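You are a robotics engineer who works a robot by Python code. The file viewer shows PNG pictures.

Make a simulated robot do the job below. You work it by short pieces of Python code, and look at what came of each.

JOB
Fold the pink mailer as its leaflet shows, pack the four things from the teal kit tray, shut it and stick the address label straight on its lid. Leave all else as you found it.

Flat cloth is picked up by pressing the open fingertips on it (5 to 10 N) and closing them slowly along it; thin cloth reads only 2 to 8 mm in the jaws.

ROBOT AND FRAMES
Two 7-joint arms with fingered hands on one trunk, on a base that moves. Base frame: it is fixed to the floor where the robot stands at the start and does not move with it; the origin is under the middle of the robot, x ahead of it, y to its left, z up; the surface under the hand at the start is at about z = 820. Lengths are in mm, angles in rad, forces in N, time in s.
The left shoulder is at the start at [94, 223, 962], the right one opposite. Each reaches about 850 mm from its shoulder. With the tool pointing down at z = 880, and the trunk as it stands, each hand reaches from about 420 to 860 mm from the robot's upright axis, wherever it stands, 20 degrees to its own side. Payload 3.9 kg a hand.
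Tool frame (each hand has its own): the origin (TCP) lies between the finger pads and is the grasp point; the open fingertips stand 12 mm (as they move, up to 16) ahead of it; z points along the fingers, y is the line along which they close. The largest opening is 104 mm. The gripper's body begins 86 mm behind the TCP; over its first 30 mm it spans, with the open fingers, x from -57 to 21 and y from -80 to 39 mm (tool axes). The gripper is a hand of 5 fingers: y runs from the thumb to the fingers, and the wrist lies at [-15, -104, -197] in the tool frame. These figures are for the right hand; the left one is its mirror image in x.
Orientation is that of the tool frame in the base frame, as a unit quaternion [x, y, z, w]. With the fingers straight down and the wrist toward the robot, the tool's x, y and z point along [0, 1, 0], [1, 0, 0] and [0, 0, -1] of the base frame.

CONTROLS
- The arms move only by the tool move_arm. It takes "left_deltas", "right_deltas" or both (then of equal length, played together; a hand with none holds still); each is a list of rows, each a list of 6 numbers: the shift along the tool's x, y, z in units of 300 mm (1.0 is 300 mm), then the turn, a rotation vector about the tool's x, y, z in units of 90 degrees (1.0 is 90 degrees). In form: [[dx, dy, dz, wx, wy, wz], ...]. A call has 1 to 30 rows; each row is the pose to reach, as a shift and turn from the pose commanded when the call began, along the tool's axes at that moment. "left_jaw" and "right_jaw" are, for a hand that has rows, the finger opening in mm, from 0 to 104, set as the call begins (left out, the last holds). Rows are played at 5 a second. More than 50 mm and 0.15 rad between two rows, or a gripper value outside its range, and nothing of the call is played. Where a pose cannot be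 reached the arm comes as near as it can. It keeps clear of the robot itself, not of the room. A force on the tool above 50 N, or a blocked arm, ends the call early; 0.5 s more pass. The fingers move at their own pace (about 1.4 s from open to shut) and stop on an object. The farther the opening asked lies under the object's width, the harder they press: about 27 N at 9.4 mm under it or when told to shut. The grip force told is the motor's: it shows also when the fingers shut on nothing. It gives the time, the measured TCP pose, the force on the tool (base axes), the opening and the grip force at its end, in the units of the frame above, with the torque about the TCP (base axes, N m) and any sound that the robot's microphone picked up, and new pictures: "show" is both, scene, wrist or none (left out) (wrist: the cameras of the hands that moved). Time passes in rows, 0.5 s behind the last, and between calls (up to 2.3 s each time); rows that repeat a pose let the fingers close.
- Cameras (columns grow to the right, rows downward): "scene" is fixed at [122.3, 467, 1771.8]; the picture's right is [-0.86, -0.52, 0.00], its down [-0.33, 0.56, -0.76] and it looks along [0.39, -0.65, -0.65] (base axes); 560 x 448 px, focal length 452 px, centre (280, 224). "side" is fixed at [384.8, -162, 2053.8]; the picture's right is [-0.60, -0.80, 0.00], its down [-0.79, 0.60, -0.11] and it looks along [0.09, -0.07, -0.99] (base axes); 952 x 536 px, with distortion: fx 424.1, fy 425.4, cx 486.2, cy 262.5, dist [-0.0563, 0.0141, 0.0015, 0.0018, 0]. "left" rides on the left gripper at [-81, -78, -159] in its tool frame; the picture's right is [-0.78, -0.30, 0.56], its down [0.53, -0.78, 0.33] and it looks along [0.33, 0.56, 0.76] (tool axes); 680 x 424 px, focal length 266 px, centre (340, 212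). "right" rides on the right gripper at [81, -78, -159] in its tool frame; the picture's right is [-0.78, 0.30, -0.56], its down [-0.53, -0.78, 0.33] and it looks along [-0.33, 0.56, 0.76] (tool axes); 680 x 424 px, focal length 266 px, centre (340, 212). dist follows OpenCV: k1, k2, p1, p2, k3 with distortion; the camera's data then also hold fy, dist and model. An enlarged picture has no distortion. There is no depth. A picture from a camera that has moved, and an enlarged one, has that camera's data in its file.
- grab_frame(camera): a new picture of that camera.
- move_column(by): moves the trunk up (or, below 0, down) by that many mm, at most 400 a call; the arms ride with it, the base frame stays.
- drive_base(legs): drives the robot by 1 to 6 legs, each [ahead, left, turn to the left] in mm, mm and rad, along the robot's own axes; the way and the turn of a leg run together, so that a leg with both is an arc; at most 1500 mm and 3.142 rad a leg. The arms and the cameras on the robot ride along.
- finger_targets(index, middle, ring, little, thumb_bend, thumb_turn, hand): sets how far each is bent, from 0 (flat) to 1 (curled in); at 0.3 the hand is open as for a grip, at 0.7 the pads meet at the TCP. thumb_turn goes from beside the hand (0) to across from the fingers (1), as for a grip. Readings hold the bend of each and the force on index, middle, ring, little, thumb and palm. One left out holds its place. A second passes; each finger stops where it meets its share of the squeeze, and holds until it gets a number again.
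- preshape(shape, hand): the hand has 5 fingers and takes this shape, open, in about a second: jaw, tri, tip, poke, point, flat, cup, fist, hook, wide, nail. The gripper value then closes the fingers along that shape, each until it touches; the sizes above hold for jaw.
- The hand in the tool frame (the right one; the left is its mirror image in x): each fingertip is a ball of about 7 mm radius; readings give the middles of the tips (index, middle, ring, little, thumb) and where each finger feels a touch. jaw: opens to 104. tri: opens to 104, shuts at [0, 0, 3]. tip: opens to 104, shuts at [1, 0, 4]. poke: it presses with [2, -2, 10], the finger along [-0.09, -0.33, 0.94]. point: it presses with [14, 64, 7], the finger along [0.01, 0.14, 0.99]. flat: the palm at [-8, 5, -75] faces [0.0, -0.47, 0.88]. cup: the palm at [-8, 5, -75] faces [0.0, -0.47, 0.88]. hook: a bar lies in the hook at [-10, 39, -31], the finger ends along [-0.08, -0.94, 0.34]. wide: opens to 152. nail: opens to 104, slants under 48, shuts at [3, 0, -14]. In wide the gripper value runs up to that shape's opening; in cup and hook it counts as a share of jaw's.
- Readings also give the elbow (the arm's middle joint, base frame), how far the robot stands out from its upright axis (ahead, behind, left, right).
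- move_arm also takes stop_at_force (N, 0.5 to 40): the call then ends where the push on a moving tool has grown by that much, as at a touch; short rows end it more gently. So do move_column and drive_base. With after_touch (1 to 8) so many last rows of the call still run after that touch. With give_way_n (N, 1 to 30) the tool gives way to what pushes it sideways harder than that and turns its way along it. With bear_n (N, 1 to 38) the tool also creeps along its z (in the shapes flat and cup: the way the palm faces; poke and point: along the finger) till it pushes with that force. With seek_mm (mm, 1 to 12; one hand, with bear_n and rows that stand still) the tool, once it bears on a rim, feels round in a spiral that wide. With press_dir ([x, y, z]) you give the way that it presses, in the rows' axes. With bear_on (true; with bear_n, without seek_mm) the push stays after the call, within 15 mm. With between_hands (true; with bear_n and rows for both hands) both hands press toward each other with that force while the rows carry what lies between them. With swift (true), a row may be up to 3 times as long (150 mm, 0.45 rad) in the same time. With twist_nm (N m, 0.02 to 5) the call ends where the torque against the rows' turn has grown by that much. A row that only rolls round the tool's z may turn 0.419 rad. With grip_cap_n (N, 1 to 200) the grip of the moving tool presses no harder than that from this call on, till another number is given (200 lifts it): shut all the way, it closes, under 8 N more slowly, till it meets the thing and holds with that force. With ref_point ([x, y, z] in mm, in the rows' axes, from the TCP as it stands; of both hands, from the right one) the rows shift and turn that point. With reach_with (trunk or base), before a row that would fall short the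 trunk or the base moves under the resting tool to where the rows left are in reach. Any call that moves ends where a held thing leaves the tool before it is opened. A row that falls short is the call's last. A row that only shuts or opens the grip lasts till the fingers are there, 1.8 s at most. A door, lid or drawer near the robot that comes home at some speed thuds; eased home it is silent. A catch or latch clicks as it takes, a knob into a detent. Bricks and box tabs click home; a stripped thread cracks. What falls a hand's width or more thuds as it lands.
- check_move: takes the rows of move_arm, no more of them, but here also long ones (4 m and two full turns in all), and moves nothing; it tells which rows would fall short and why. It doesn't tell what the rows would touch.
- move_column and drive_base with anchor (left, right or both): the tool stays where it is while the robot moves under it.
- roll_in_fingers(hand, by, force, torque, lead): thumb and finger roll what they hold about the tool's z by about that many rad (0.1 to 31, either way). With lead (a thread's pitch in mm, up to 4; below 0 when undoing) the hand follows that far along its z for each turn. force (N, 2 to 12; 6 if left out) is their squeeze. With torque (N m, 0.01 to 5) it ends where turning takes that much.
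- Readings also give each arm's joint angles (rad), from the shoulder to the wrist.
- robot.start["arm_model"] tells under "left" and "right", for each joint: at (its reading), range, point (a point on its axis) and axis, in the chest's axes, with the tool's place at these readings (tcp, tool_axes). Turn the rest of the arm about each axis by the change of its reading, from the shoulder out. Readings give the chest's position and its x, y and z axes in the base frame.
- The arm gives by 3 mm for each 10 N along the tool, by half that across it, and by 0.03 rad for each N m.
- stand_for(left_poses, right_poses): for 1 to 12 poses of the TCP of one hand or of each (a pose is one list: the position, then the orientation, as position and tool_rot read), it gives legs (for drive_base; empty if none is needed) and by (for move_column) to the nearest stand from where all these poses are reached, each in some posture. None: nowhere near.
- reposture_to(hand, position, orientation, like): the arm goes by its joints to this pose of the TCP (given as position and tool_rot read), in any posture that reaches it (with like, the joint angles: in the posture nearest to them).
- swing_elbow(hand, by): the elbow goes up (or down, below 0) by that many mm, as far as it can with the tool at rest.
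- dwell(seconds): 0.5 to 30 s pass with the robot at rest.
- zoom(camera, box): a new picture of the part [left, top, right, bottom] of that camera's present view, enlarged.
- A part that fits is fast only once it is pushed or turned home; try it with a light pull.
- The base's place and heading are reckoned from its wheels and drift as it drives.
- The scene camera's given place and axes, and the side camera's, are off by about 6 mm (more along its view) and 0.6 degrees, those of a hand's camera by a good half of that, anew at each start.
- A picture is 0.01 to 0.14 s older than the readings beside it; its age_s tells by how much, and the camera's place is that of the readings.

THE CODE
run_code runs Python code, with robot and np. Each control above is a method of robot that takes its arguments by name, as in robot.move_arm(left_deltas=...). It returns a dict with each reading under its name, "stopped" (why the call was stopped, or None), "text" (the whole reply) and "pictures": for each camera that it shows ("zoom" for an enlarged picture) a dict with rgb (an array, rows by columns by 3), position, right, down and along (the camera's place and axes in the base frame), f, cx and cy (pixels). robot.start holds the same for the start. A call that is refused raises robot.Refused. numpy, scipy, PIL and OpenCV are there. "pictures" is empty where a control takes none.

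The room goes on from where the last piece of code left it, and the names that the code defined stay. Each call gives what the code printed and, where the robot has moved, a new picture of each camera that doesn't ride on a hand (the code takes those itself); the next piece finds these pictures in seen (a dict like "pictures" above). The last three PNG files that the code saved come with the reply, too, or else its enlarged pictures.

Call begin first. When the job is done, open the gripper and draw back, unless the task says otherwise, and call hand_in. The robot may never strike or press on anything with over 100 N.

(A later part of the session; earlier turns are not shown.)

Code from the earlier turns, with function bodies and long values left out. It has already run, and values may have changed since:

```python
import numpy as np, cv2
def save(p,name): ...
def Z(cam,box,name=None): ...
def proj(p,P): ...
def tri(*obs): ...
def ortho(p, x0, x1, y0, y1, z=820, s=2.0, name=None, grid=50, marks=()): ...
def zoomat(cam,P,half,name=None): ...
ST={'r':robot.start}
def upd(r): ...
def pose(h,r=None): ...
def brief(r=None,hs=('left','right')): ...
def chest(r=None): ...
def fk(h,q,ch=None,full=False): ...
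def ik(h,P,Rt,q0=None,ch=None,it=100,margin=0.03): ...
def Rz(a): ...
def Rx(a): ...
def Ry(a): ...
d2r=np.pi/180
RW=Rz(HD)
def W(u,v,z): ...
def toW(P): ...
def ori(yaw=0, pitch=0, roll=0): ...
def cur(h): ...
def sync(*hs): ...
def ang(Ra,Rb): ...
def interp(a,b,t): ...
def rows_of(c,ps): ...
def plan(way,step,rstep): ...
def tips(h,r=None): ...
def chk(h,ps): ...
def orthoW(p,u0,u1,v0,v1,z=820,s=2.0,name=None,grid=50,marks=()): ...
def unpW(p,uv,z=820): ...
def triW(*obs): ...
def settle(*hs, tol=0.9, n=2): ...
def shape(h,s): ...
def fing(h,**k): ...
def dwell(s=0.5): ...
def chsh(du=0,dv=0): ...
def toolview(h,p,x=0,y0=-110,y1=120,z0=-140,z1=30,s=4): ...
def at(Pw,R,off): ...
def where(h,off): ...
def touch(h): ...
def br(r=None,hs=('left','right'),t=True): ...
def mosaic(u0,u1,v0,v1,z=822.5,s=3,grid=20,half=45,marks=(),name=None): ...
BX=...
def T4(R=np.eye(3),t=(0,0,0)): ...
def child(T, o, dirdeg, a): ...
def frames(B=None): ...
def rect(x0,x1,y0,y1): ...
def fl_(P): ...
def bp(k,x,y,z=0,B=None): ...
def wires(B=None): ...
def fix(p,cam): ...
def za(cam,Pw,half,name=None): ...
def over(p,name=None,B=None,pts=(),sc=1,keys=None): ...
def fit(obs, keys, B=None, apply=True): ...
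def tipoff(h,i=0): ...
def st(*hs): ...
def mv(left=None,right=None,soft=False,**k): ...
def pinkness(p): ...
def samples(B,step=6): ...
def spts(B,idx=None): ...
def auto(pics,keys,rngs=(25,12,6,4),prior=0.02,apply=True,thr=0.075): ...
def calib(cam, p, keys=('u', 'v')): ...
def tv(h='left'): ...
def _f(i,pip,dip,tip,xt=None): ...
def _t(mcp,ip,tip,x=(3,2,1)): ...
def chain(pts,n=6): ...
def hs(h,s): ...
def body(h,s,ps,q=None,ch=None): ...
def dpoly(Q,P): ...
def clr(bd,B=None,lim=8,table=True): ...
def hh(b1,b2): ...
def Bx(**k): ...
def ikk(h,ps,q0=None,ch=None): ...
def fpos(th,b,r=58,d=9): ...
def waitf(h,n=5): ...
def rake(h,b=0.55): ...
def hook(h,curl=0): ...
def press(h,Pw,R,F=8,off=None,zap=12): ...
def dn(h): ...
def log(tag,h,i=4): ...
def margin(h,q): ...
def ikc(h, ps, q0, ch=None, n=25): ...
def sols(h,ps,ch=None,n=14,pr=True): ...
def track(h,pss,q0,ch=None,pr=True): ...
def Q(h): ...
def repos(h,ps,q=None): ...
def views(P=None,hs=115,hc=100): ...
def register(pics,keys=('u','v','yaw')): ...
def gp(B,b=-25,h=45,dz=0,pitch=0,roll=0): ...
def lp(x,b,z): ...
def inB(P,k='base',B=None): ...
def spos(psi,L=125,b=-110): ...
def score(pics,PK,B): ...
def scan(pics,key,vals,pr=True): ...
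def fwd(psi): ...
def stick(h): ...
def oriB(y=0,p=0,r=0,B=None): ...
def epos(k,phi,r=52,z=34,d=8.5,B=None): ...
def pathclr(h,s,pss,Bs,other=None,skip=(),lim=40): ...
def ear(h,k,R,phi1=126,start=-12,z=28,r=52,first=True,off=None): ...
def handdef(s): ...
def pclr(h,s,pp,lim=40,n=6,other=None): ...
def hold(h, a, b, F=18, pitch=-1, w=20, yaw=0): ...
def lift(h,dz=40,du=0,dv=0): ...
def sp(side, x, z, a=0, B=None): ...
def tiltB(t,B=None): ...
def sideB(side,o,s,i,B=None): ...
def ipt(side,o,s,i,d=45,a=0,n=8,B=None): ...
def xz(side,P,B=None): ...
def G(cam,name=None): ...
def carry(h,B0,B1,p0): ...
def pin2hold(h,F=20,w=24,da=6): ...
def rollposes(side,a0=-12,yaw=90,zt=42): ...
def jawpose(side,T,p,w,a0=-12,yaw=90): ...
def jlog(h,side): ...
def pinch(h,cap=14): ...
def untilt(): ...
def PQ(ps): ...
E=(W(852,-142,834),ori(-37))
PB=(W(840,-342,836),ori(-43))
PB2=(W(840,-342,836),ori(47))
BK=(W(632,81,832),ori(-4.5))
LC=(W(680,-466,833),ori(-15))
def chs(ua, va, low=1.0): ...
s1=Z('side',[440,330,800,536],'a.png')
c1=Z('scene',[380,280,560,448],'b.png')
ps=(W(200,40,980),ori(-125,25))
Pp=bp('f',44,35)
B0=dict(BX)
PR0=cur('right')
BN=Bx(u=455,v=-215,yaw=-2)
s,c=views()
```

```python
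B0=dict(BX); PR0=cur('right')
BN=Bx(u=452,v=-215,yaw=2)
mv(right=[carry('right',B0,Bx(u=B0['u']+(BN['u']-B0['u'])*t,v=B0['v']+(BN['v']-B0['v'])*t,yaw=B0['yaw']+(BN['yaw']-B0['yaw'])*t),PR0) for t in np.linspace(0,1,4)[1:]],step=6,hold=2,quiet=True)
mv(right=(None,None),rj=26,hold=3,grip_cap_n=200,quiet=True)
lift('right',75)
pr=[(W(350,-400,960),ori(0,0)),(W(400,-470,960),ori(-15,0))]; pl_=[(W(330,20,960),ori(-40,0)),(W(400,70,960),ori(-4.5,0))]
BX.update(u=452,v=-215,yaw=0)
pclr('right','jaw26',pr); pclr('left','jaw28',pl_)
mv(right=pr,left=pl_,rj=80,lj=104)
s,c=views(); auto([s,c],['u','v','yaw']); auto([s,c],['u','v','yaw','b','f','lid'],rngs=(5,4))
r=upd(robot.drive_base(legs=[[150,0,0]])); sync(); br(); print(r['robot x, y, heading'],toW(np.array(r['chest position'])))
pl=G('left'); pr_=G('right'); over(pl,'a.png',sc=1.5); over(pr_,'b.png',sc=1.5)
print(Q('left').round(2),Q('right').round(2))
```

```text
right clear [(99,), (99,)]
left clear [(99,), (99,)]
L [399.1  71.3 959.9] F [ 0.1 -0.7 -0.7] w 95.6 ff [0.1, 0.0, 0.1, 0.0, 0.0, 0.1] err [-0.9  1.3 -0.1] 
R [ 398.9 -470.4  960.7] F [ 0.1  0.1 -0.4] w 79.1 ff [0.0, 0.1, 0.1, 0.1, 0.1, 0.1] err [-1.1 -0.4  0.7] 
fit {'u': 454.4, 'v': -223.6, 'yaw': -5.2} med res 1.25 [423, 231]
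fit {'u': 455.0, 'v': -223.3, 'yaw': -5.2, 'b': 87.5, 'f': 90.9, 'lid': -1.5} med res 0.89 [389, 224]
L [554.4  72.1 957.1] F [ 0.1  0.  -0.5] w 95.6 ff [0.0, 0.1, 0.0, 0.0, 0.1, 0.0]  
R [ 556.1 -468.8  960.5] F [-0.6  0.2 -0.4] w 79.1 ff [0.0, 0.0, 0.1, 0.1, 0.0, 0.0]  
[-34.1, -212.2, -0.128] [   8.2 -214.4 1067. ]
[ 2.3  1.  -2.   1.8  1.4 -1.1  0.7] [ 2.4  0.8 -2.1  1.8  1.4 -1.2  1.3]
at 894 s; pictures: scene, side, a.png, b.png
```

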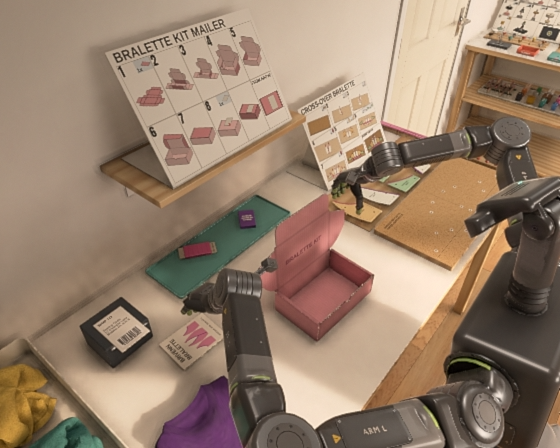

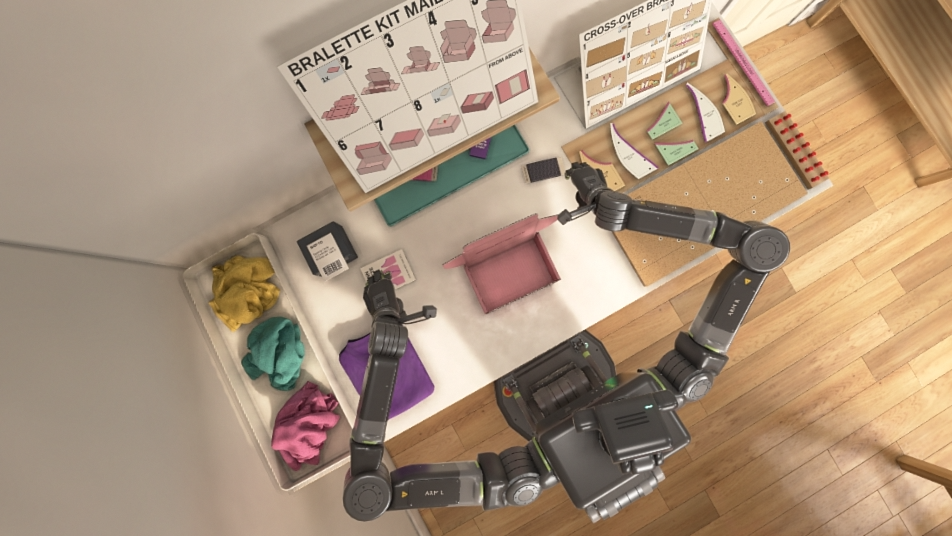

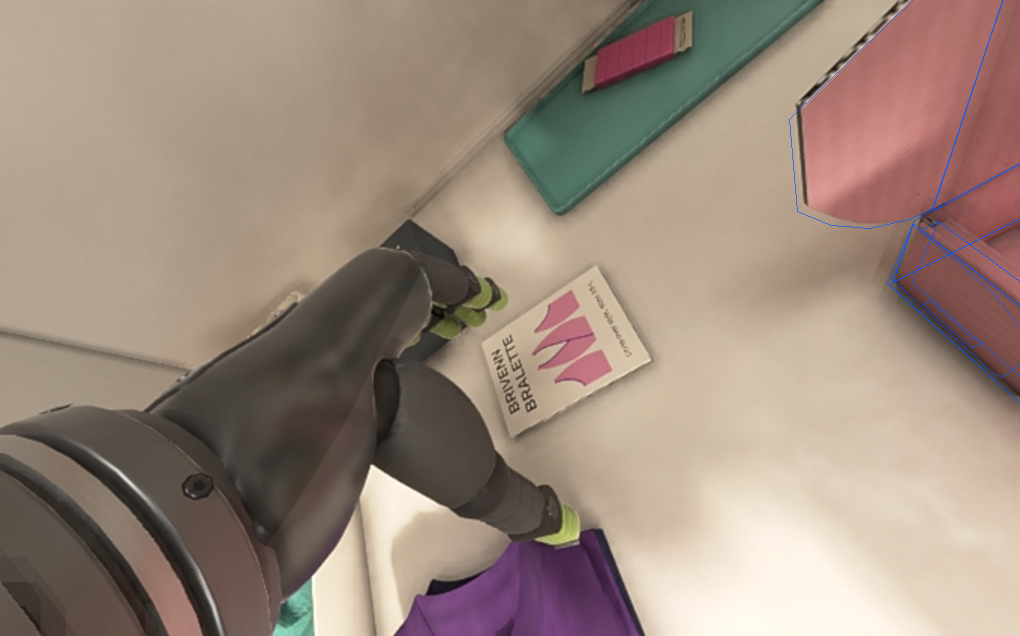

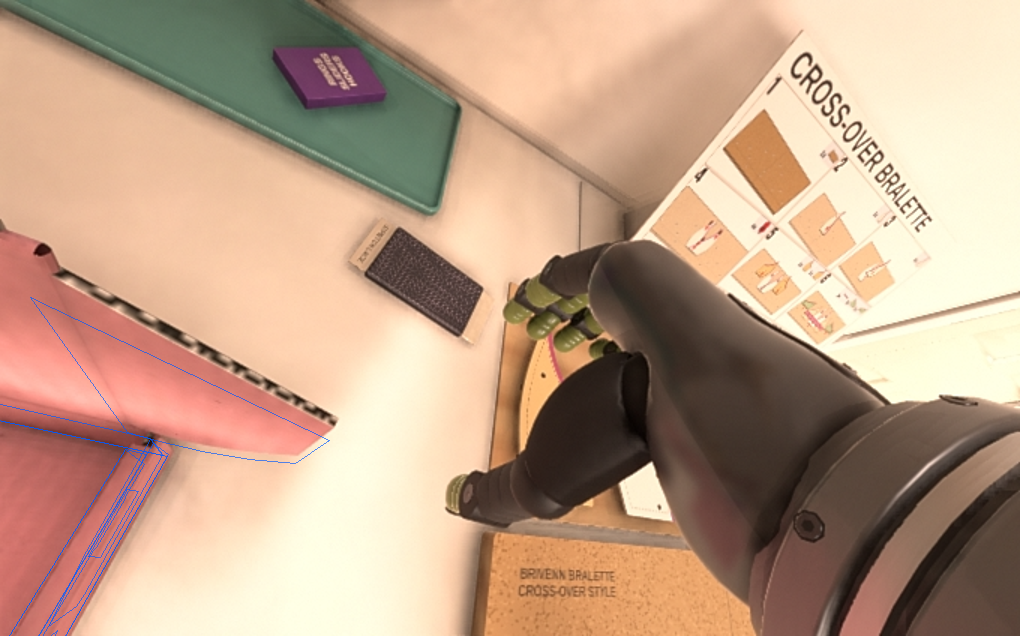

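```python
print(ST['r']['left_fingertips'],ST['r']['left_bend'])
B_=auto([pl,pr_],['u','v','lid','dl','dr'],rngs=(10,6,4),apply=False)
zl=Z('left',[300,160,460,305]); save(zl,'a.png')
zl=dict(zl); zl['position']=np.array(zl['position'])-7.5*np.array(pl['along'])
orthoW(pl,560,710,-10,180,z=828,s=4.5,name='b.png',grid=10)
s1=za('side',(630,80,828),35); orthoW(s1,560,710,-10,180,z=828,s=4.5,name='c.png',grid=10)
```

```text
[[-6.2, 58.6, 3.3], [10.6, 59.0, 3.2], [28.1, 59.9, -0.2], [42.3, 57.0, -19.0], [-0.4, -58.9, 1.2]] [0.3, 0.3, 0.3, 0.31, 0.35, 0.97]
fit {'u': 455.3, 'v': -225.8, 'lid': -2.6, 'dl': 4.2, 'dr': 2.8} med res 1.20 [53, 65]
at 897 s; pictures: a.png, b.png, c.png
```

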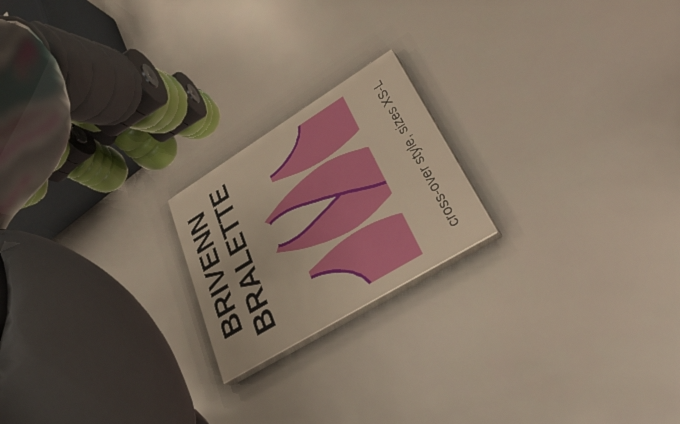

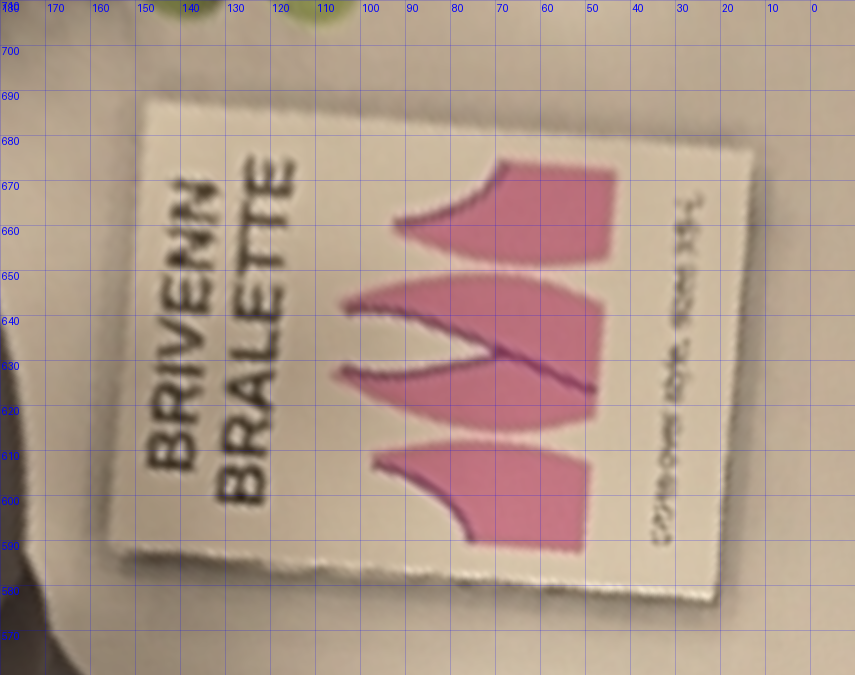

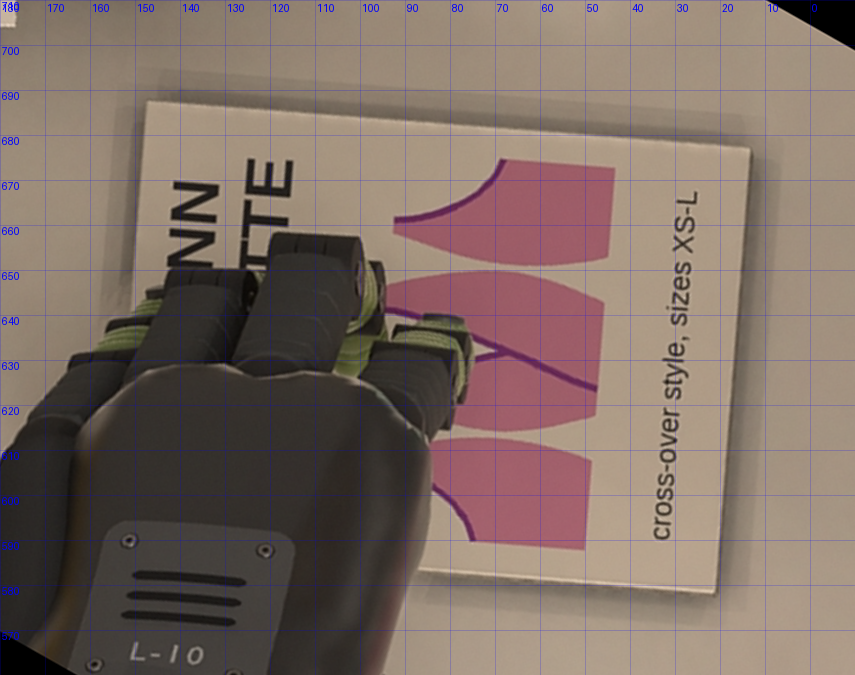

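```python
BX.update(dl=4,dr=3,lid=-2.2,v=-224.5)
shape('left','wide'); mv(left=(W(633,80,885),ori(-4.5,0)),lj=112,quiet=True,step=25,hold=3); st('left'); waitf('left')
print(ST['r']['left_fingertips'],ST['r']['left_width'],ST['r']['left_bend'])
mv(left=(W(633,80,845),ori(-4.5,0)),quiet=True,step=12); st('left')
print(tips('left'))
pl=G('left'); save(pl,'a.png'); save(Z('left',[250,130,500,400]),'b.png'); save(za('scene',(633,80,835),40),'c.png')
```

```text
[[-5.4, 61.7, 1.9], [10.8, 62.6, 2.0], [26.9, 63.8, -2.4], [43.1, 60.7, -22.0], [-0.1, -64.1, -1.0]] 112.1 [0.29, 0.28, 0.27, 0.25, 0.38, 0.97]
[[694.4  70.5 844.8]
 [696.5  86.6 844.5]
 [698.8 102.6 848.7]
 [696.8 119.2 868.1]
 [569.3  84.4 847.8]]
at 906 s; pictures: scene, side, a.png, b.png, c.png
```

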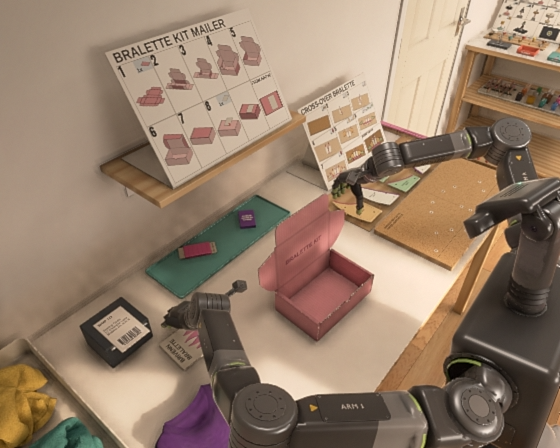

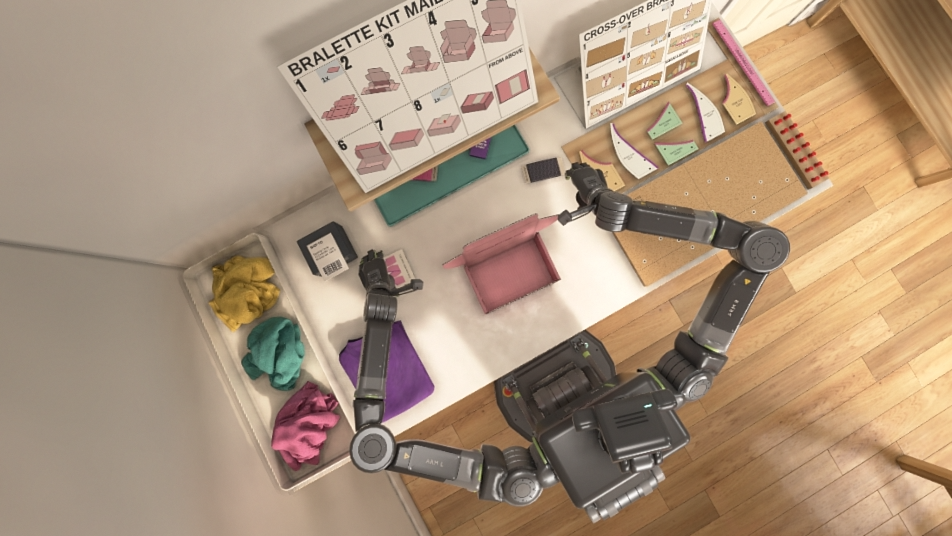

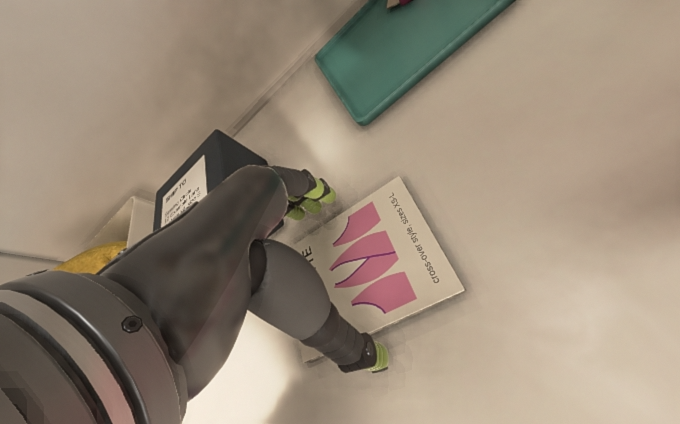

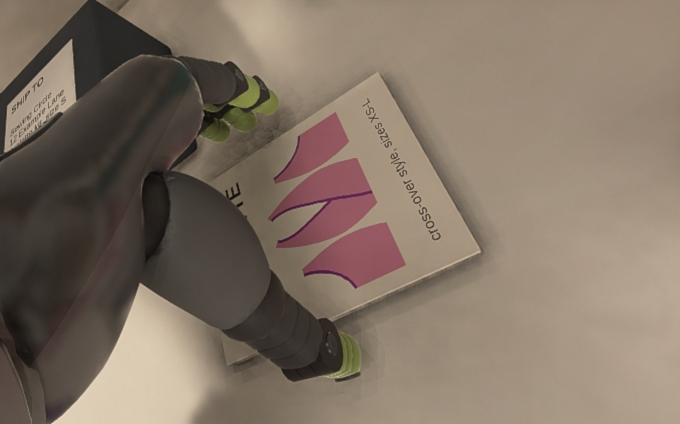

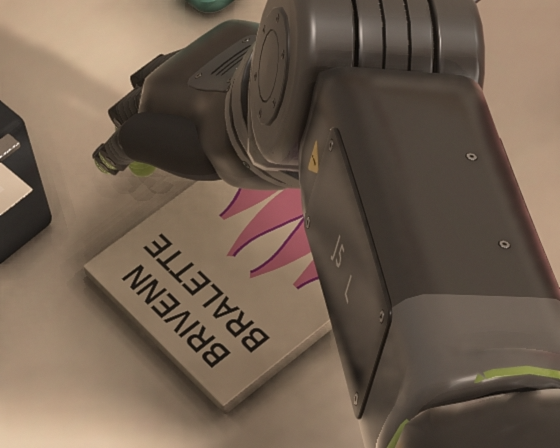

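```python
Rb=ori(-4.5,1.6)
mv(left=(W(633,80,838),Rb),quiet=True,step=5,lj=106,hold=1); st('left'); print(tips('left'),ST['r']['left_width'])
mv(left=(W(633,80,824),Rb),step=1.5,stop_at_force=2); 
mv(left=(None,None),hold=5,bear_n=4,press_dir=dn('left')); print(tips('left'))
save(Z('left',[320,310,430,400]),'b.png'); save(Z('left',[270,160,380,240]),'a.png')
```

```text
[[691.8  68.4 837.7]
 [694.6  85.5 835.9]
 [695.7 102.1 839.9]
 [689.9 117.  857.5]
 [572.1  84.7 834.9]] 104.2
L [633.4  77.9 829.1] F [-0.  -0.4  2. ] w 105.8 ff [0.0, 0.3, 0.0, 0.1, 1.0, 0.0]   touch T:[  0.  -61.3   7.4]@[572.5  82.8 819.8]
  STOP: stopped in row 9 (left hand): the force on the tool changed by as much as was asked; the commanded pose now li
L [633.4  78.6 829.1] F [0.  0.  3.3] w 106.2 ff [0.2, 0.1, 0.1, 0.0, 3.3, 0.0]   touch T:[  0.4 -61.7   6.2]@[572.1  84.  821. ]
[[692.5  67.3 828.7]
 [693.7  83.6 827.3]
 [696.4 101.1 830.9]
 [690.6 116.  848.5]
 [573.3  83.2 826.1]]
at 912 s; pictures: scene, side, b.png, a.png
```

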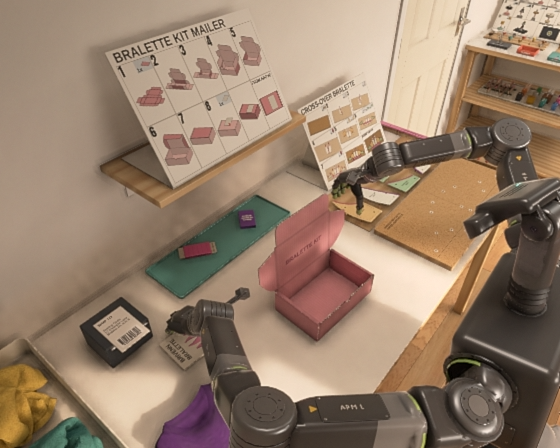

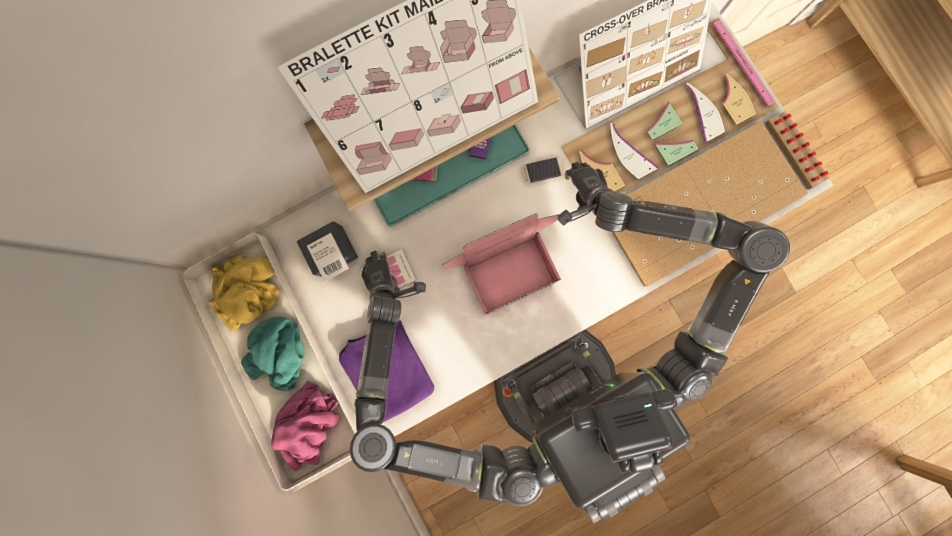

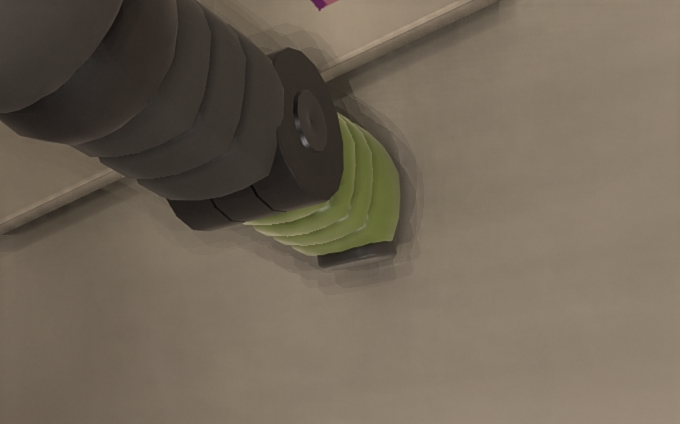

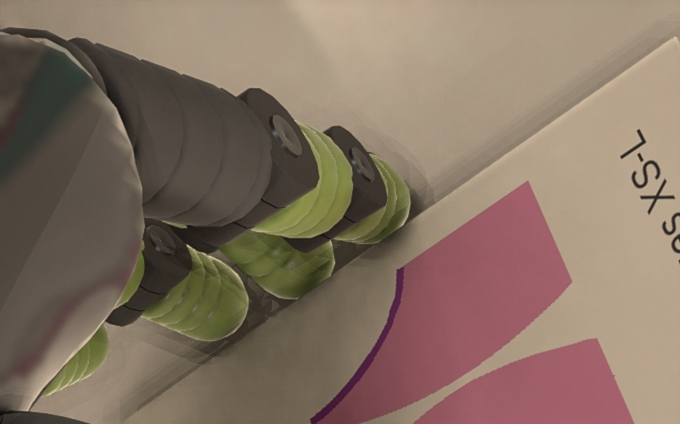

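```python
mv(left=(None,None),hold=7,bear_n=5,press_dir=dn('left'),lj=88,grip_cap_n=10); print(tips('left'),ST['r']['left_grip_force'])
save(Z('left',[320,300,430,390]),'b.png'); save(Z('left',[270,160,380,240]),'a.png')
```

```text
L [632.8  79.1 830.4] F [-1.2  0.2  5.2] w 92.9 ff [5.4, 2.7, 1.5, 0.0, 12.9, 0.0]   touch I:[-6.4 50.4  5.1]@[682.6  68.5 826.8] M:[11.  50.3  5.2]@[684.   85.8 826.6] R:[27.  50.4  4.1]@[685.4 101.8 827.6] T:[ -1.3 -51.7   4.2]@[581.3  82.2 824.7]
[[687.6  68.7 829.1]
 [689.7  85.1 828.6]
 [688.2 101.4 831.1]
 [685.9 116.4 846.3]
 [578.1  84.1 827.7]] 9.8
at 914 s; pictures: scene, side, b.png, a.png
```

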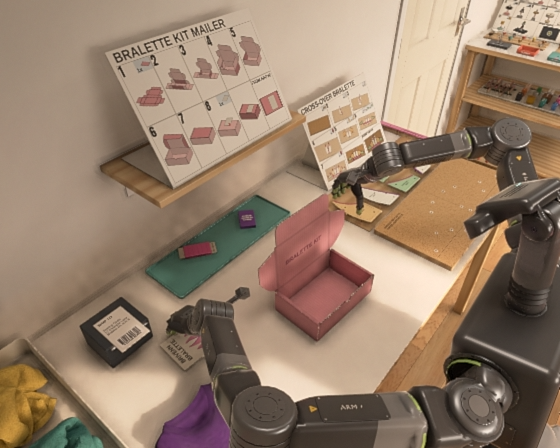

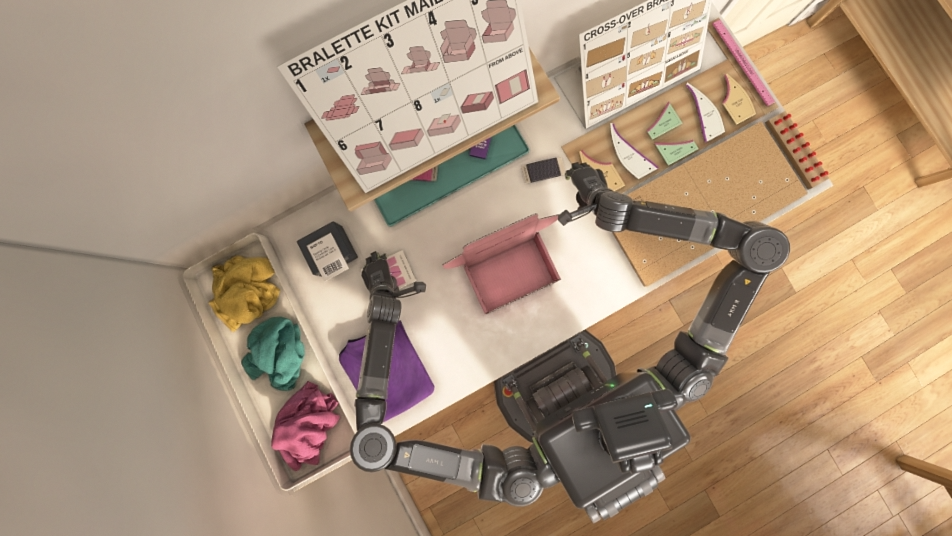

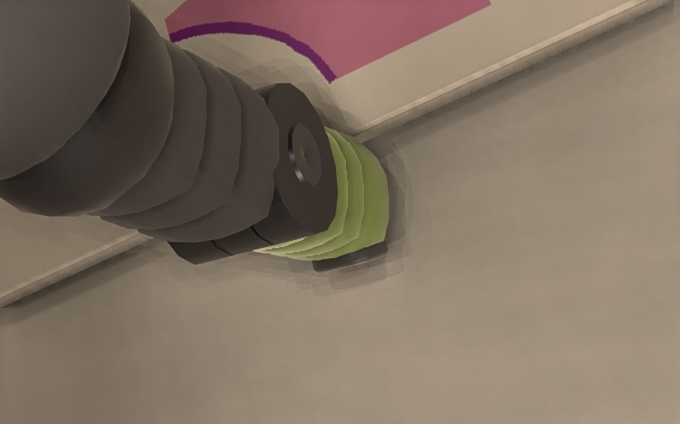

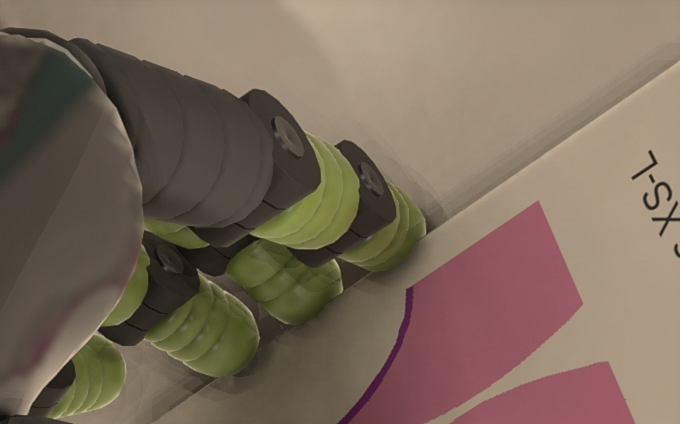

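```python
mv(left=(None,None),hold=4,lj=103,quiet=True)
sync('left'); p,_=pose('left'); Rb=ori(-4.5,0.9)
mv(left=(W(633,81,831),Rb),hold=1,quiet=True); st('left')
mv(left=(None,None),hold=8,bear_n=7,press_dir=dn('left')); print(tips('left'),ST['r']['left_bend'])
fing('left',index=0.45,middle=0.45,thumb_bend=0.5,ring=0.2,little=0.2); dwell(0.5); br(hs=['left']); print(tips('left'),ST['r']['left_grip_force'],ST['r']['left_bend'])
save(Z('left',[320,300,430,390]),'b.png'); save(Z('left',[270,160,380,240]),'a.png')
```

```text
L [634.   81.1 830.2] F [-1.   0.4  6. ] w 99.3 ff [0.0, 7.2, 0.0, 0.1, 0.8, 0.0]   touch M:[ 9.3 61.5 12.4]@[696.4  85.4 819.5] T:[  0.  -60.4   7.8]@[574.1  86.  820.8]
[[691.6  71.2 829. ]
 [693.   87.8 827.3]
 [695.1 103.2 832.2]
 [693.7 120.  850.5]
 [575.5  86.1 827.6]] [0.3, 0.31, 0.3, 0.3, 0.11, 0.97]
L [634.3  80.4 829.7] F [0.2 0.3 5.5] w 109.3 ff [0.1, 6.1, 0.1, 0.0, 0.1, 0.0]   touch M:[ 8.5 59.7 11.4]@[694.8  83.9 820.1]
[[693.4  68.4 828.2]
 [694.1  86.  828.1]
 [710.5 103.8 836.7]
 [700.7 120.9 854.9]
 [570.   85.1 828.7]] 3.2 [0.29, 0.31, 0.2, 0.21, 0.23, 0.97]
at 923 s; pictures: scene, side, b.png, a.png
```

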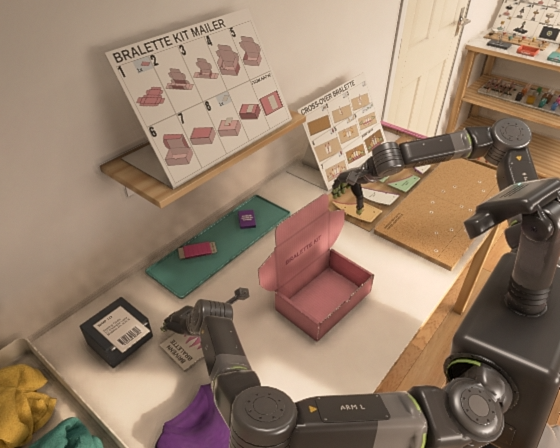

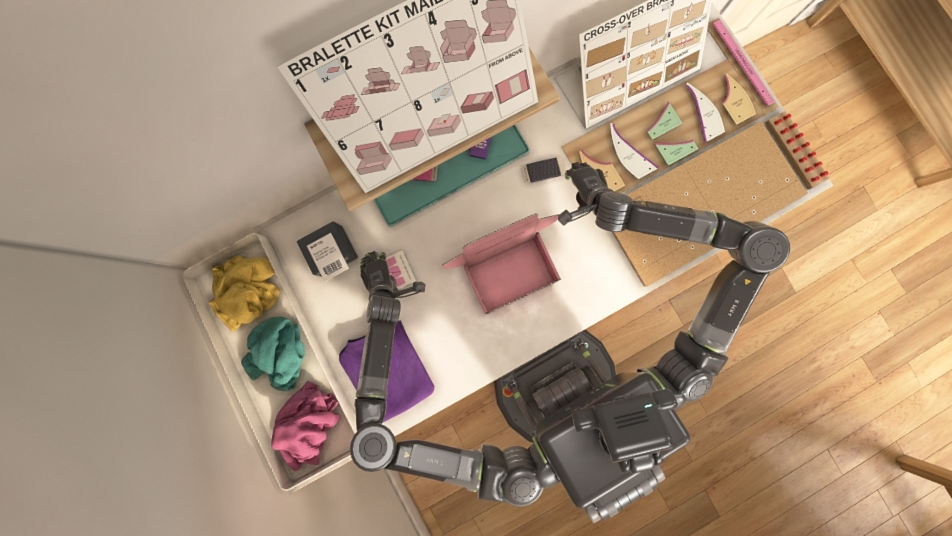

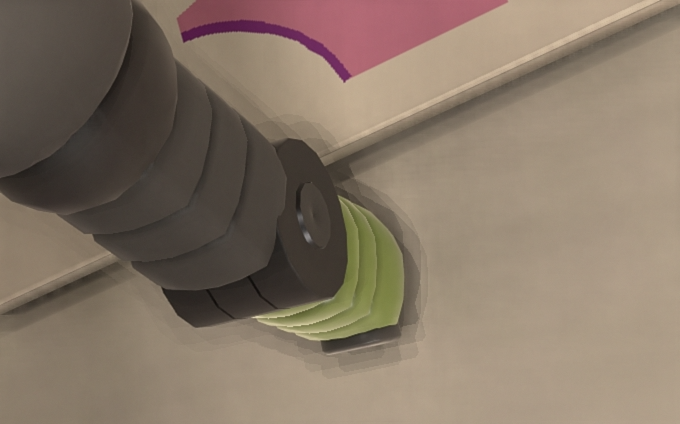

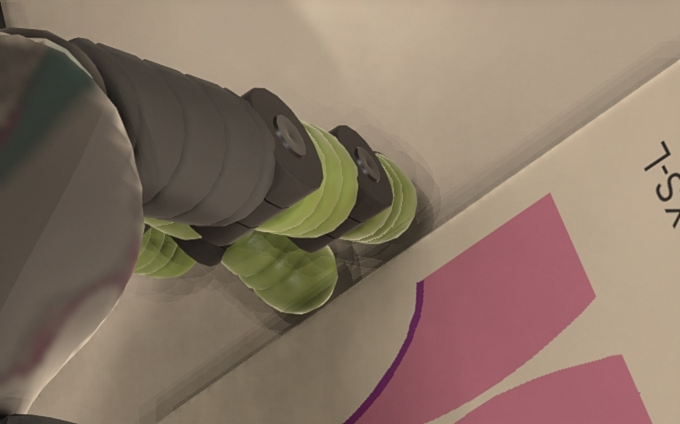

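```python
lift('left',22)
shape('left','tri'); mv(left=(None,None),lj=104,hold=3,quiet=True); waitf('left'); print(ST['r']['left_fingertips'],ST['r']['left_width'])
Rb=ori(-4.5,1.2,0)@Ry(0)
def rolly(R,deg): return R@Ry(deg*d2r)
for dg in (-3,3):
    print(dg,(toW(np.array(ST['r']['left_fingertips'])@rolly(Rb,dg).T))[[0,1,4],2])
pl=G('left'); orthoW(pl,560,710,-10,180,z=827.5,s=4.5,name='b.png',grid=10)
```

```text
[[-9.1, 59.3, 2.8], [8.8, 59.2, 4.3], [25.3, -6.8, -54.9], [35.5, -7.6, -61.3], [0.6, -59.8, 0.7]] 97.3
-3 [-1.1 -3.5 -2. ]
3 [-2.  -2.6 -1.9]
at 927 s; pictures: scene, side, b.png
```

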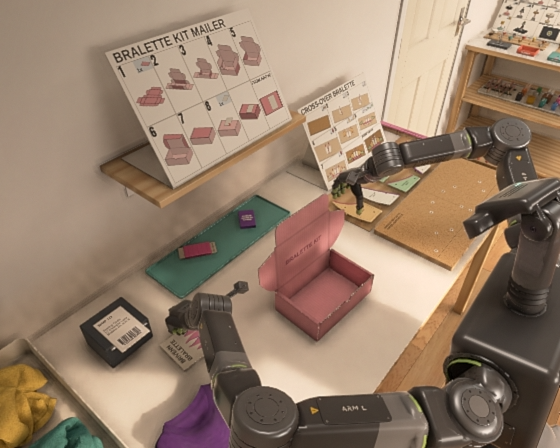

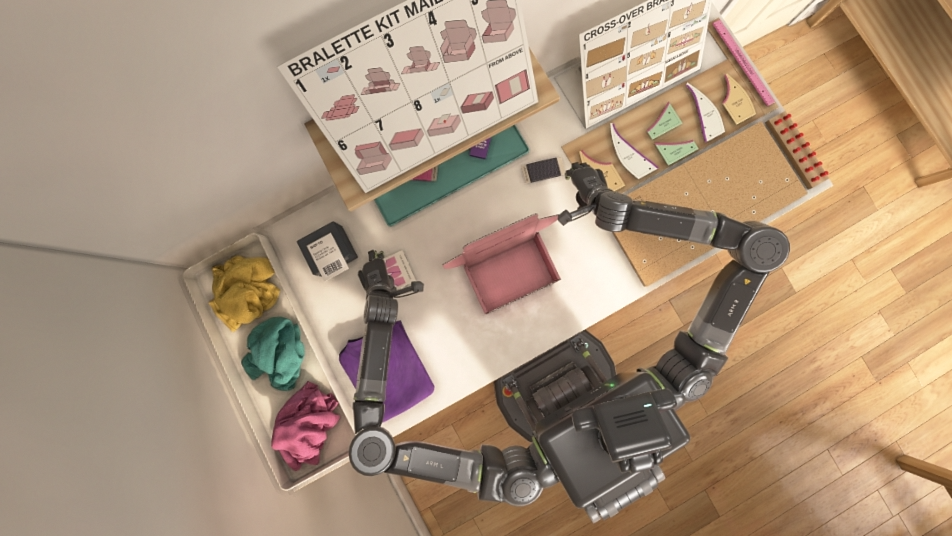

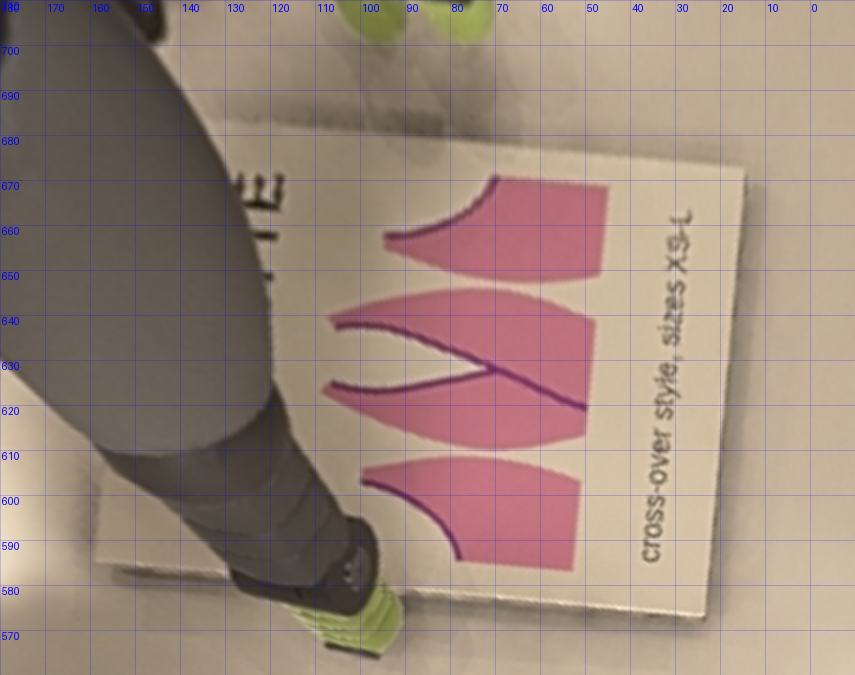

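```python
s1=za('side',(630,80,828),35); orthoW(s1,560,710,-10,180,z=828,s=4.5,name='c.png',grid=10); print(tips('left'))
```

```text
[[693.1  67.7 850.9]
 [694.6  85.6 849.5]
 [628.5 107.6 906.7]
 [628.4 117.9 913.1]
 [575.3  87.5 849.5]]
at 929 s; pictures: c.png
```

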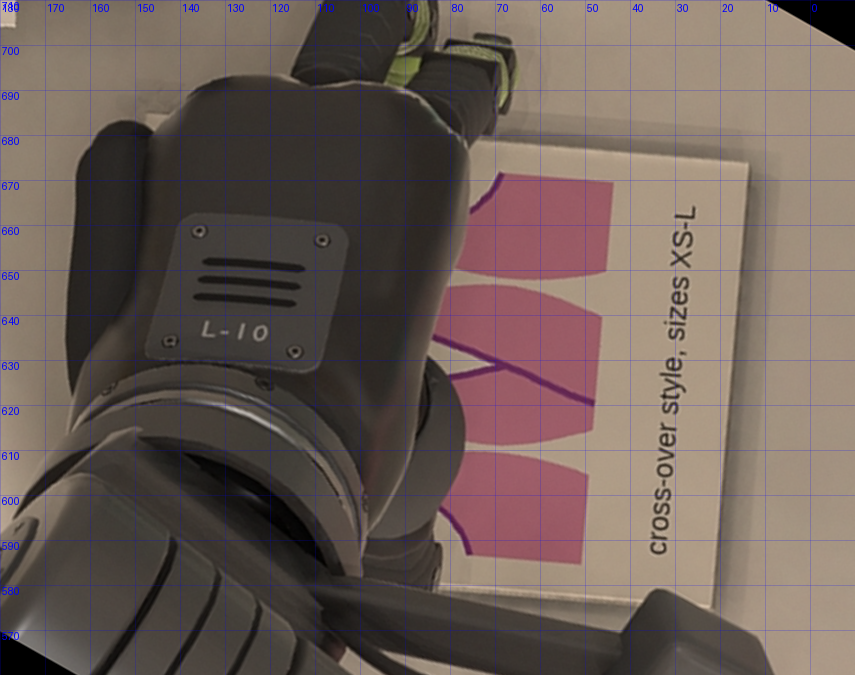

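```python
Rb=rolly(ori(-4.7,1.0),4)
mv(left=(W(633.3,85,840),Rb),quiet=True,step=5); st('left'); print(tips('left')[[0,1,4]])
mv(left=(W(633.3,85,824),Rb),step=1.5,stop_at_force=2)
mv(left=(None,None),hold=5,bear_n=6,press_dir=dn('left')); print(tips('left')[[0,1,4]])
mv(left=(None,None),hold=8,bear_n=7,press_dir=dn('left'),lj=86,grip_cap_n=8); print(tips('left')[[0,1,4]],ST['r']['left_grip_force'])
save(Z('left',[320,300,430,390]),'b.png'); save(Z('left',[270,160,380,240]),'a.png')
```

```text
[[690.4  72.  838.3]
 [691.8  89.9 838. ]
 [572.5  91.4 839. ]]
L [631.5  85.9 831.2] F [-0.8 -1.   1.6] w 95.1 ff [0.1, 0.6, 0.0, 0.0, 0.4, 0.0]   touch M:[ 3.3 62.3 12.2]@[694.1  84.8 820.5] T:[ -1.1 -60.4   7.9]@[571.4  90.4 822. ]
  STOP: stopped in row 10 (left hand): the force on the tool changed by as much as was asked; the commanded pose now l
L [631.6  85.8 831.3] F [-0.9  0.8  5. ] w 94.1 ff [0.0, 3.8, 0.1, 0.0, 2.9, 0.1]   touch M:[ 4.  61.5 11.5]@[693.5  85.5 821.6] T:[ -3.2 -61.9   7.7]@[569.9  88.3 821.9]
[[690.   72.1 829.3]
 [690.8  90.5 828.9]
 [574.9  89.9 827.7]]
L [632.   84.2 829.3] F [ 0.8 -0.1  7. ] w 96.1 ff [6.2, 3.7, 0.0, 0.0, 9.6, 0.0]   touch I:[-8.4 49.4  3.9]@[680.6  71.8 826.2] M:[ 7.4 51.2  6.4]@[683.8  87.5 824.8] T:[ -0.1 -51.7   4. ]@[580.7  88.8 823.9]
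[[685.9  70.6 825.6]
 [688.1  89.2 827.3]
 [575.7  89.1 824.1]] 8.1
at 940 s; pictures: scene, side, b.png, a.png
```

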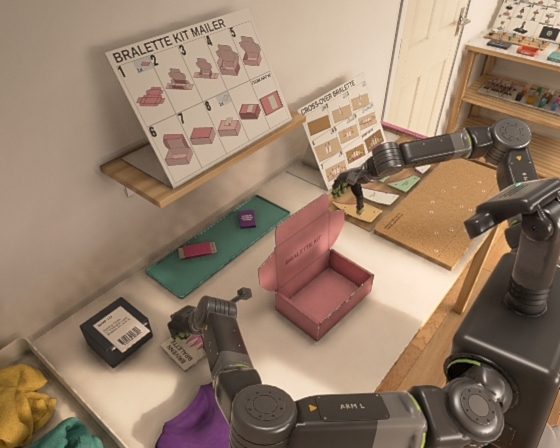

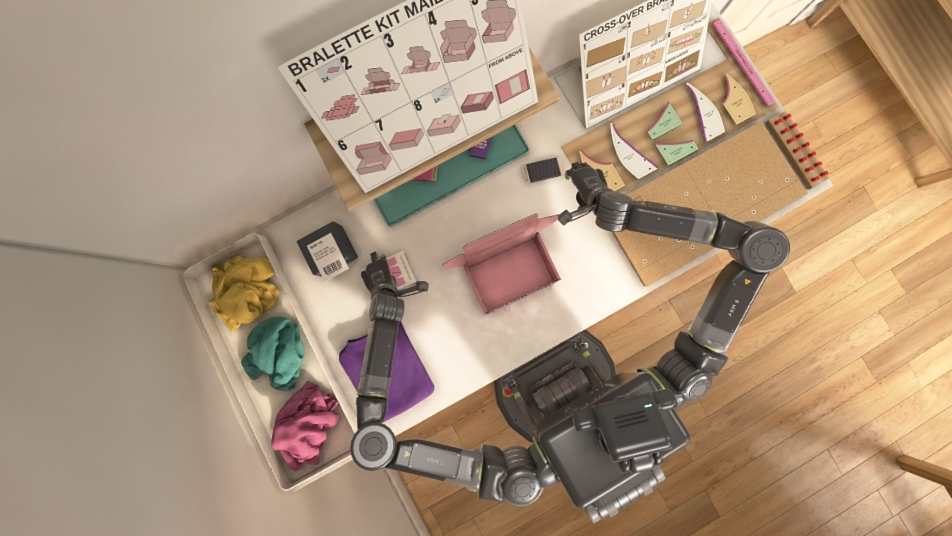

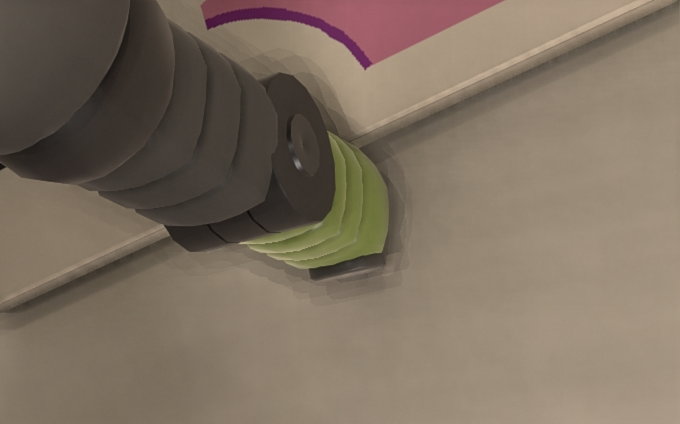

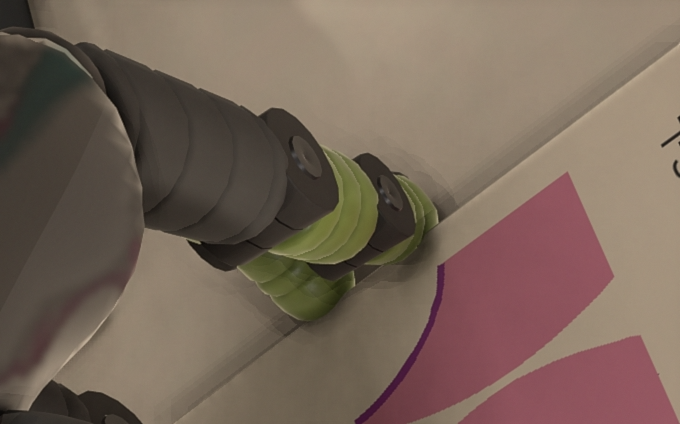

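```python
sync('left'); p,R_=pose('left')
r=mv(left=(p+[0,0,16],None),step=2,hold=2,soft=True); print(tips('left')[[0,1,4]],ST['r']['left_grip_force'])
dwell(1.0); br(hs=['left'])
save(Z('left',[250,130,500,400]),'b.png'); save(za('scene',(633,80,835),35),'c.png')
```

```text
L [632.1  84.2 840.6] F [ 0.5 -0.8  0.1] w 83.2 ff [0.0, 0.0, 0.1, 0.1, 0.0, 0.1]  
  STOP: stopped in row 10 (left hand): the held thing left the tool; the commanded pose is now the measured one
[[675.2  71.9 835.4]
 [678.   89.6 837.9]
 [594.1  88.1 834.7]] 7.8
L [632.   84.2 840.5] F [ 0.1 -0.1  0. ] w 86.5 ff [0.0, 0.1, 0.1, 0.0, 0.0, 0.1]
at 943 s; pictures: scene, side, b.png, c.png
```

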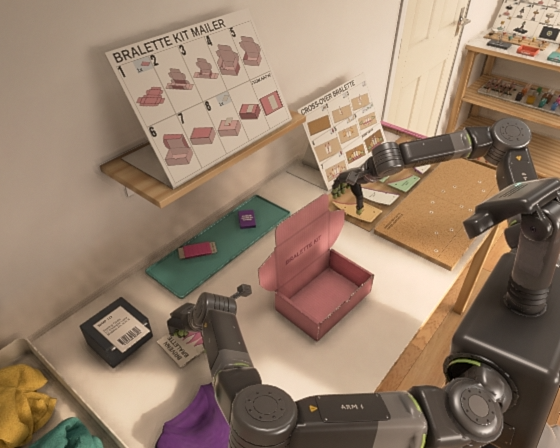

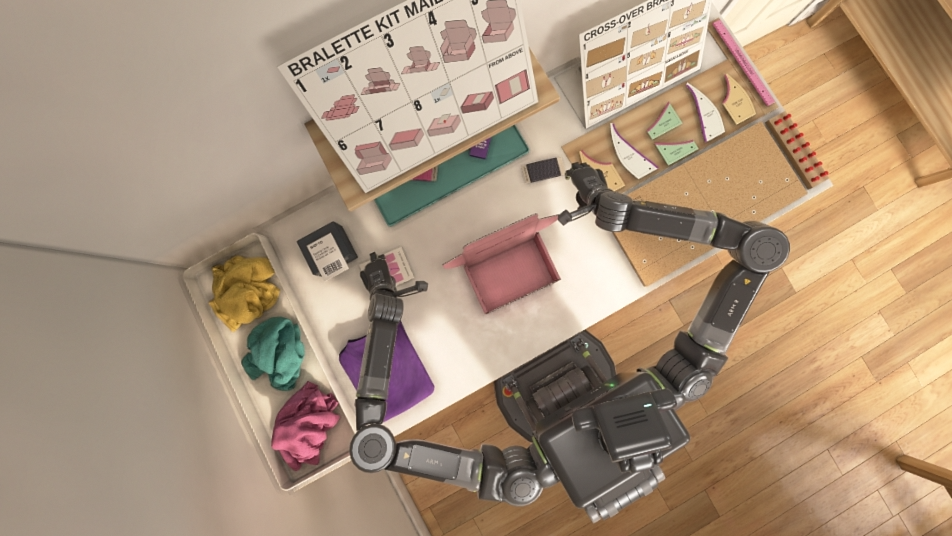

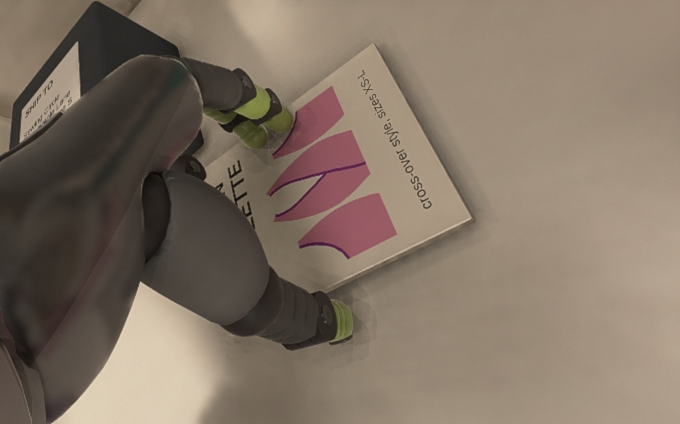

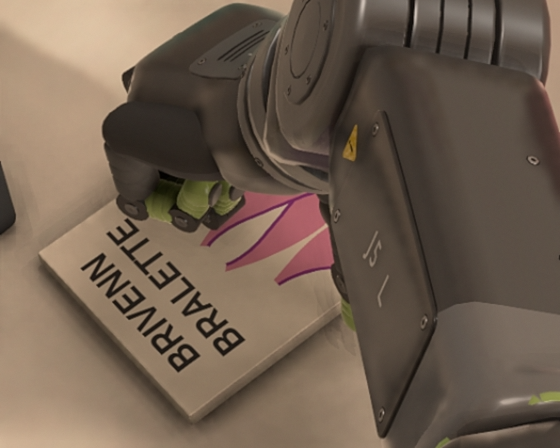

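```python
lift('left',25)
mv(left=(None,None),lj=104,hold=3,quiet=True)
s1=za('side',(640,80,828),38); orthoW(s1,560,720,-10,180,z=828,s=4.5,name='c.png',grid=10)
pl=G('left'); orthoW(pl,560,720,-10,180,z=827.5,s=4.5,name='b.png',grid=10)
s2=za('side',(420,30,828),110); orthoW(s2,180,720,-200,260,z=825,s=1.6,name='a.png',grid=50)
```

```text
at 950 s; pictures: scene, side, c.png, b.png, a.png
```

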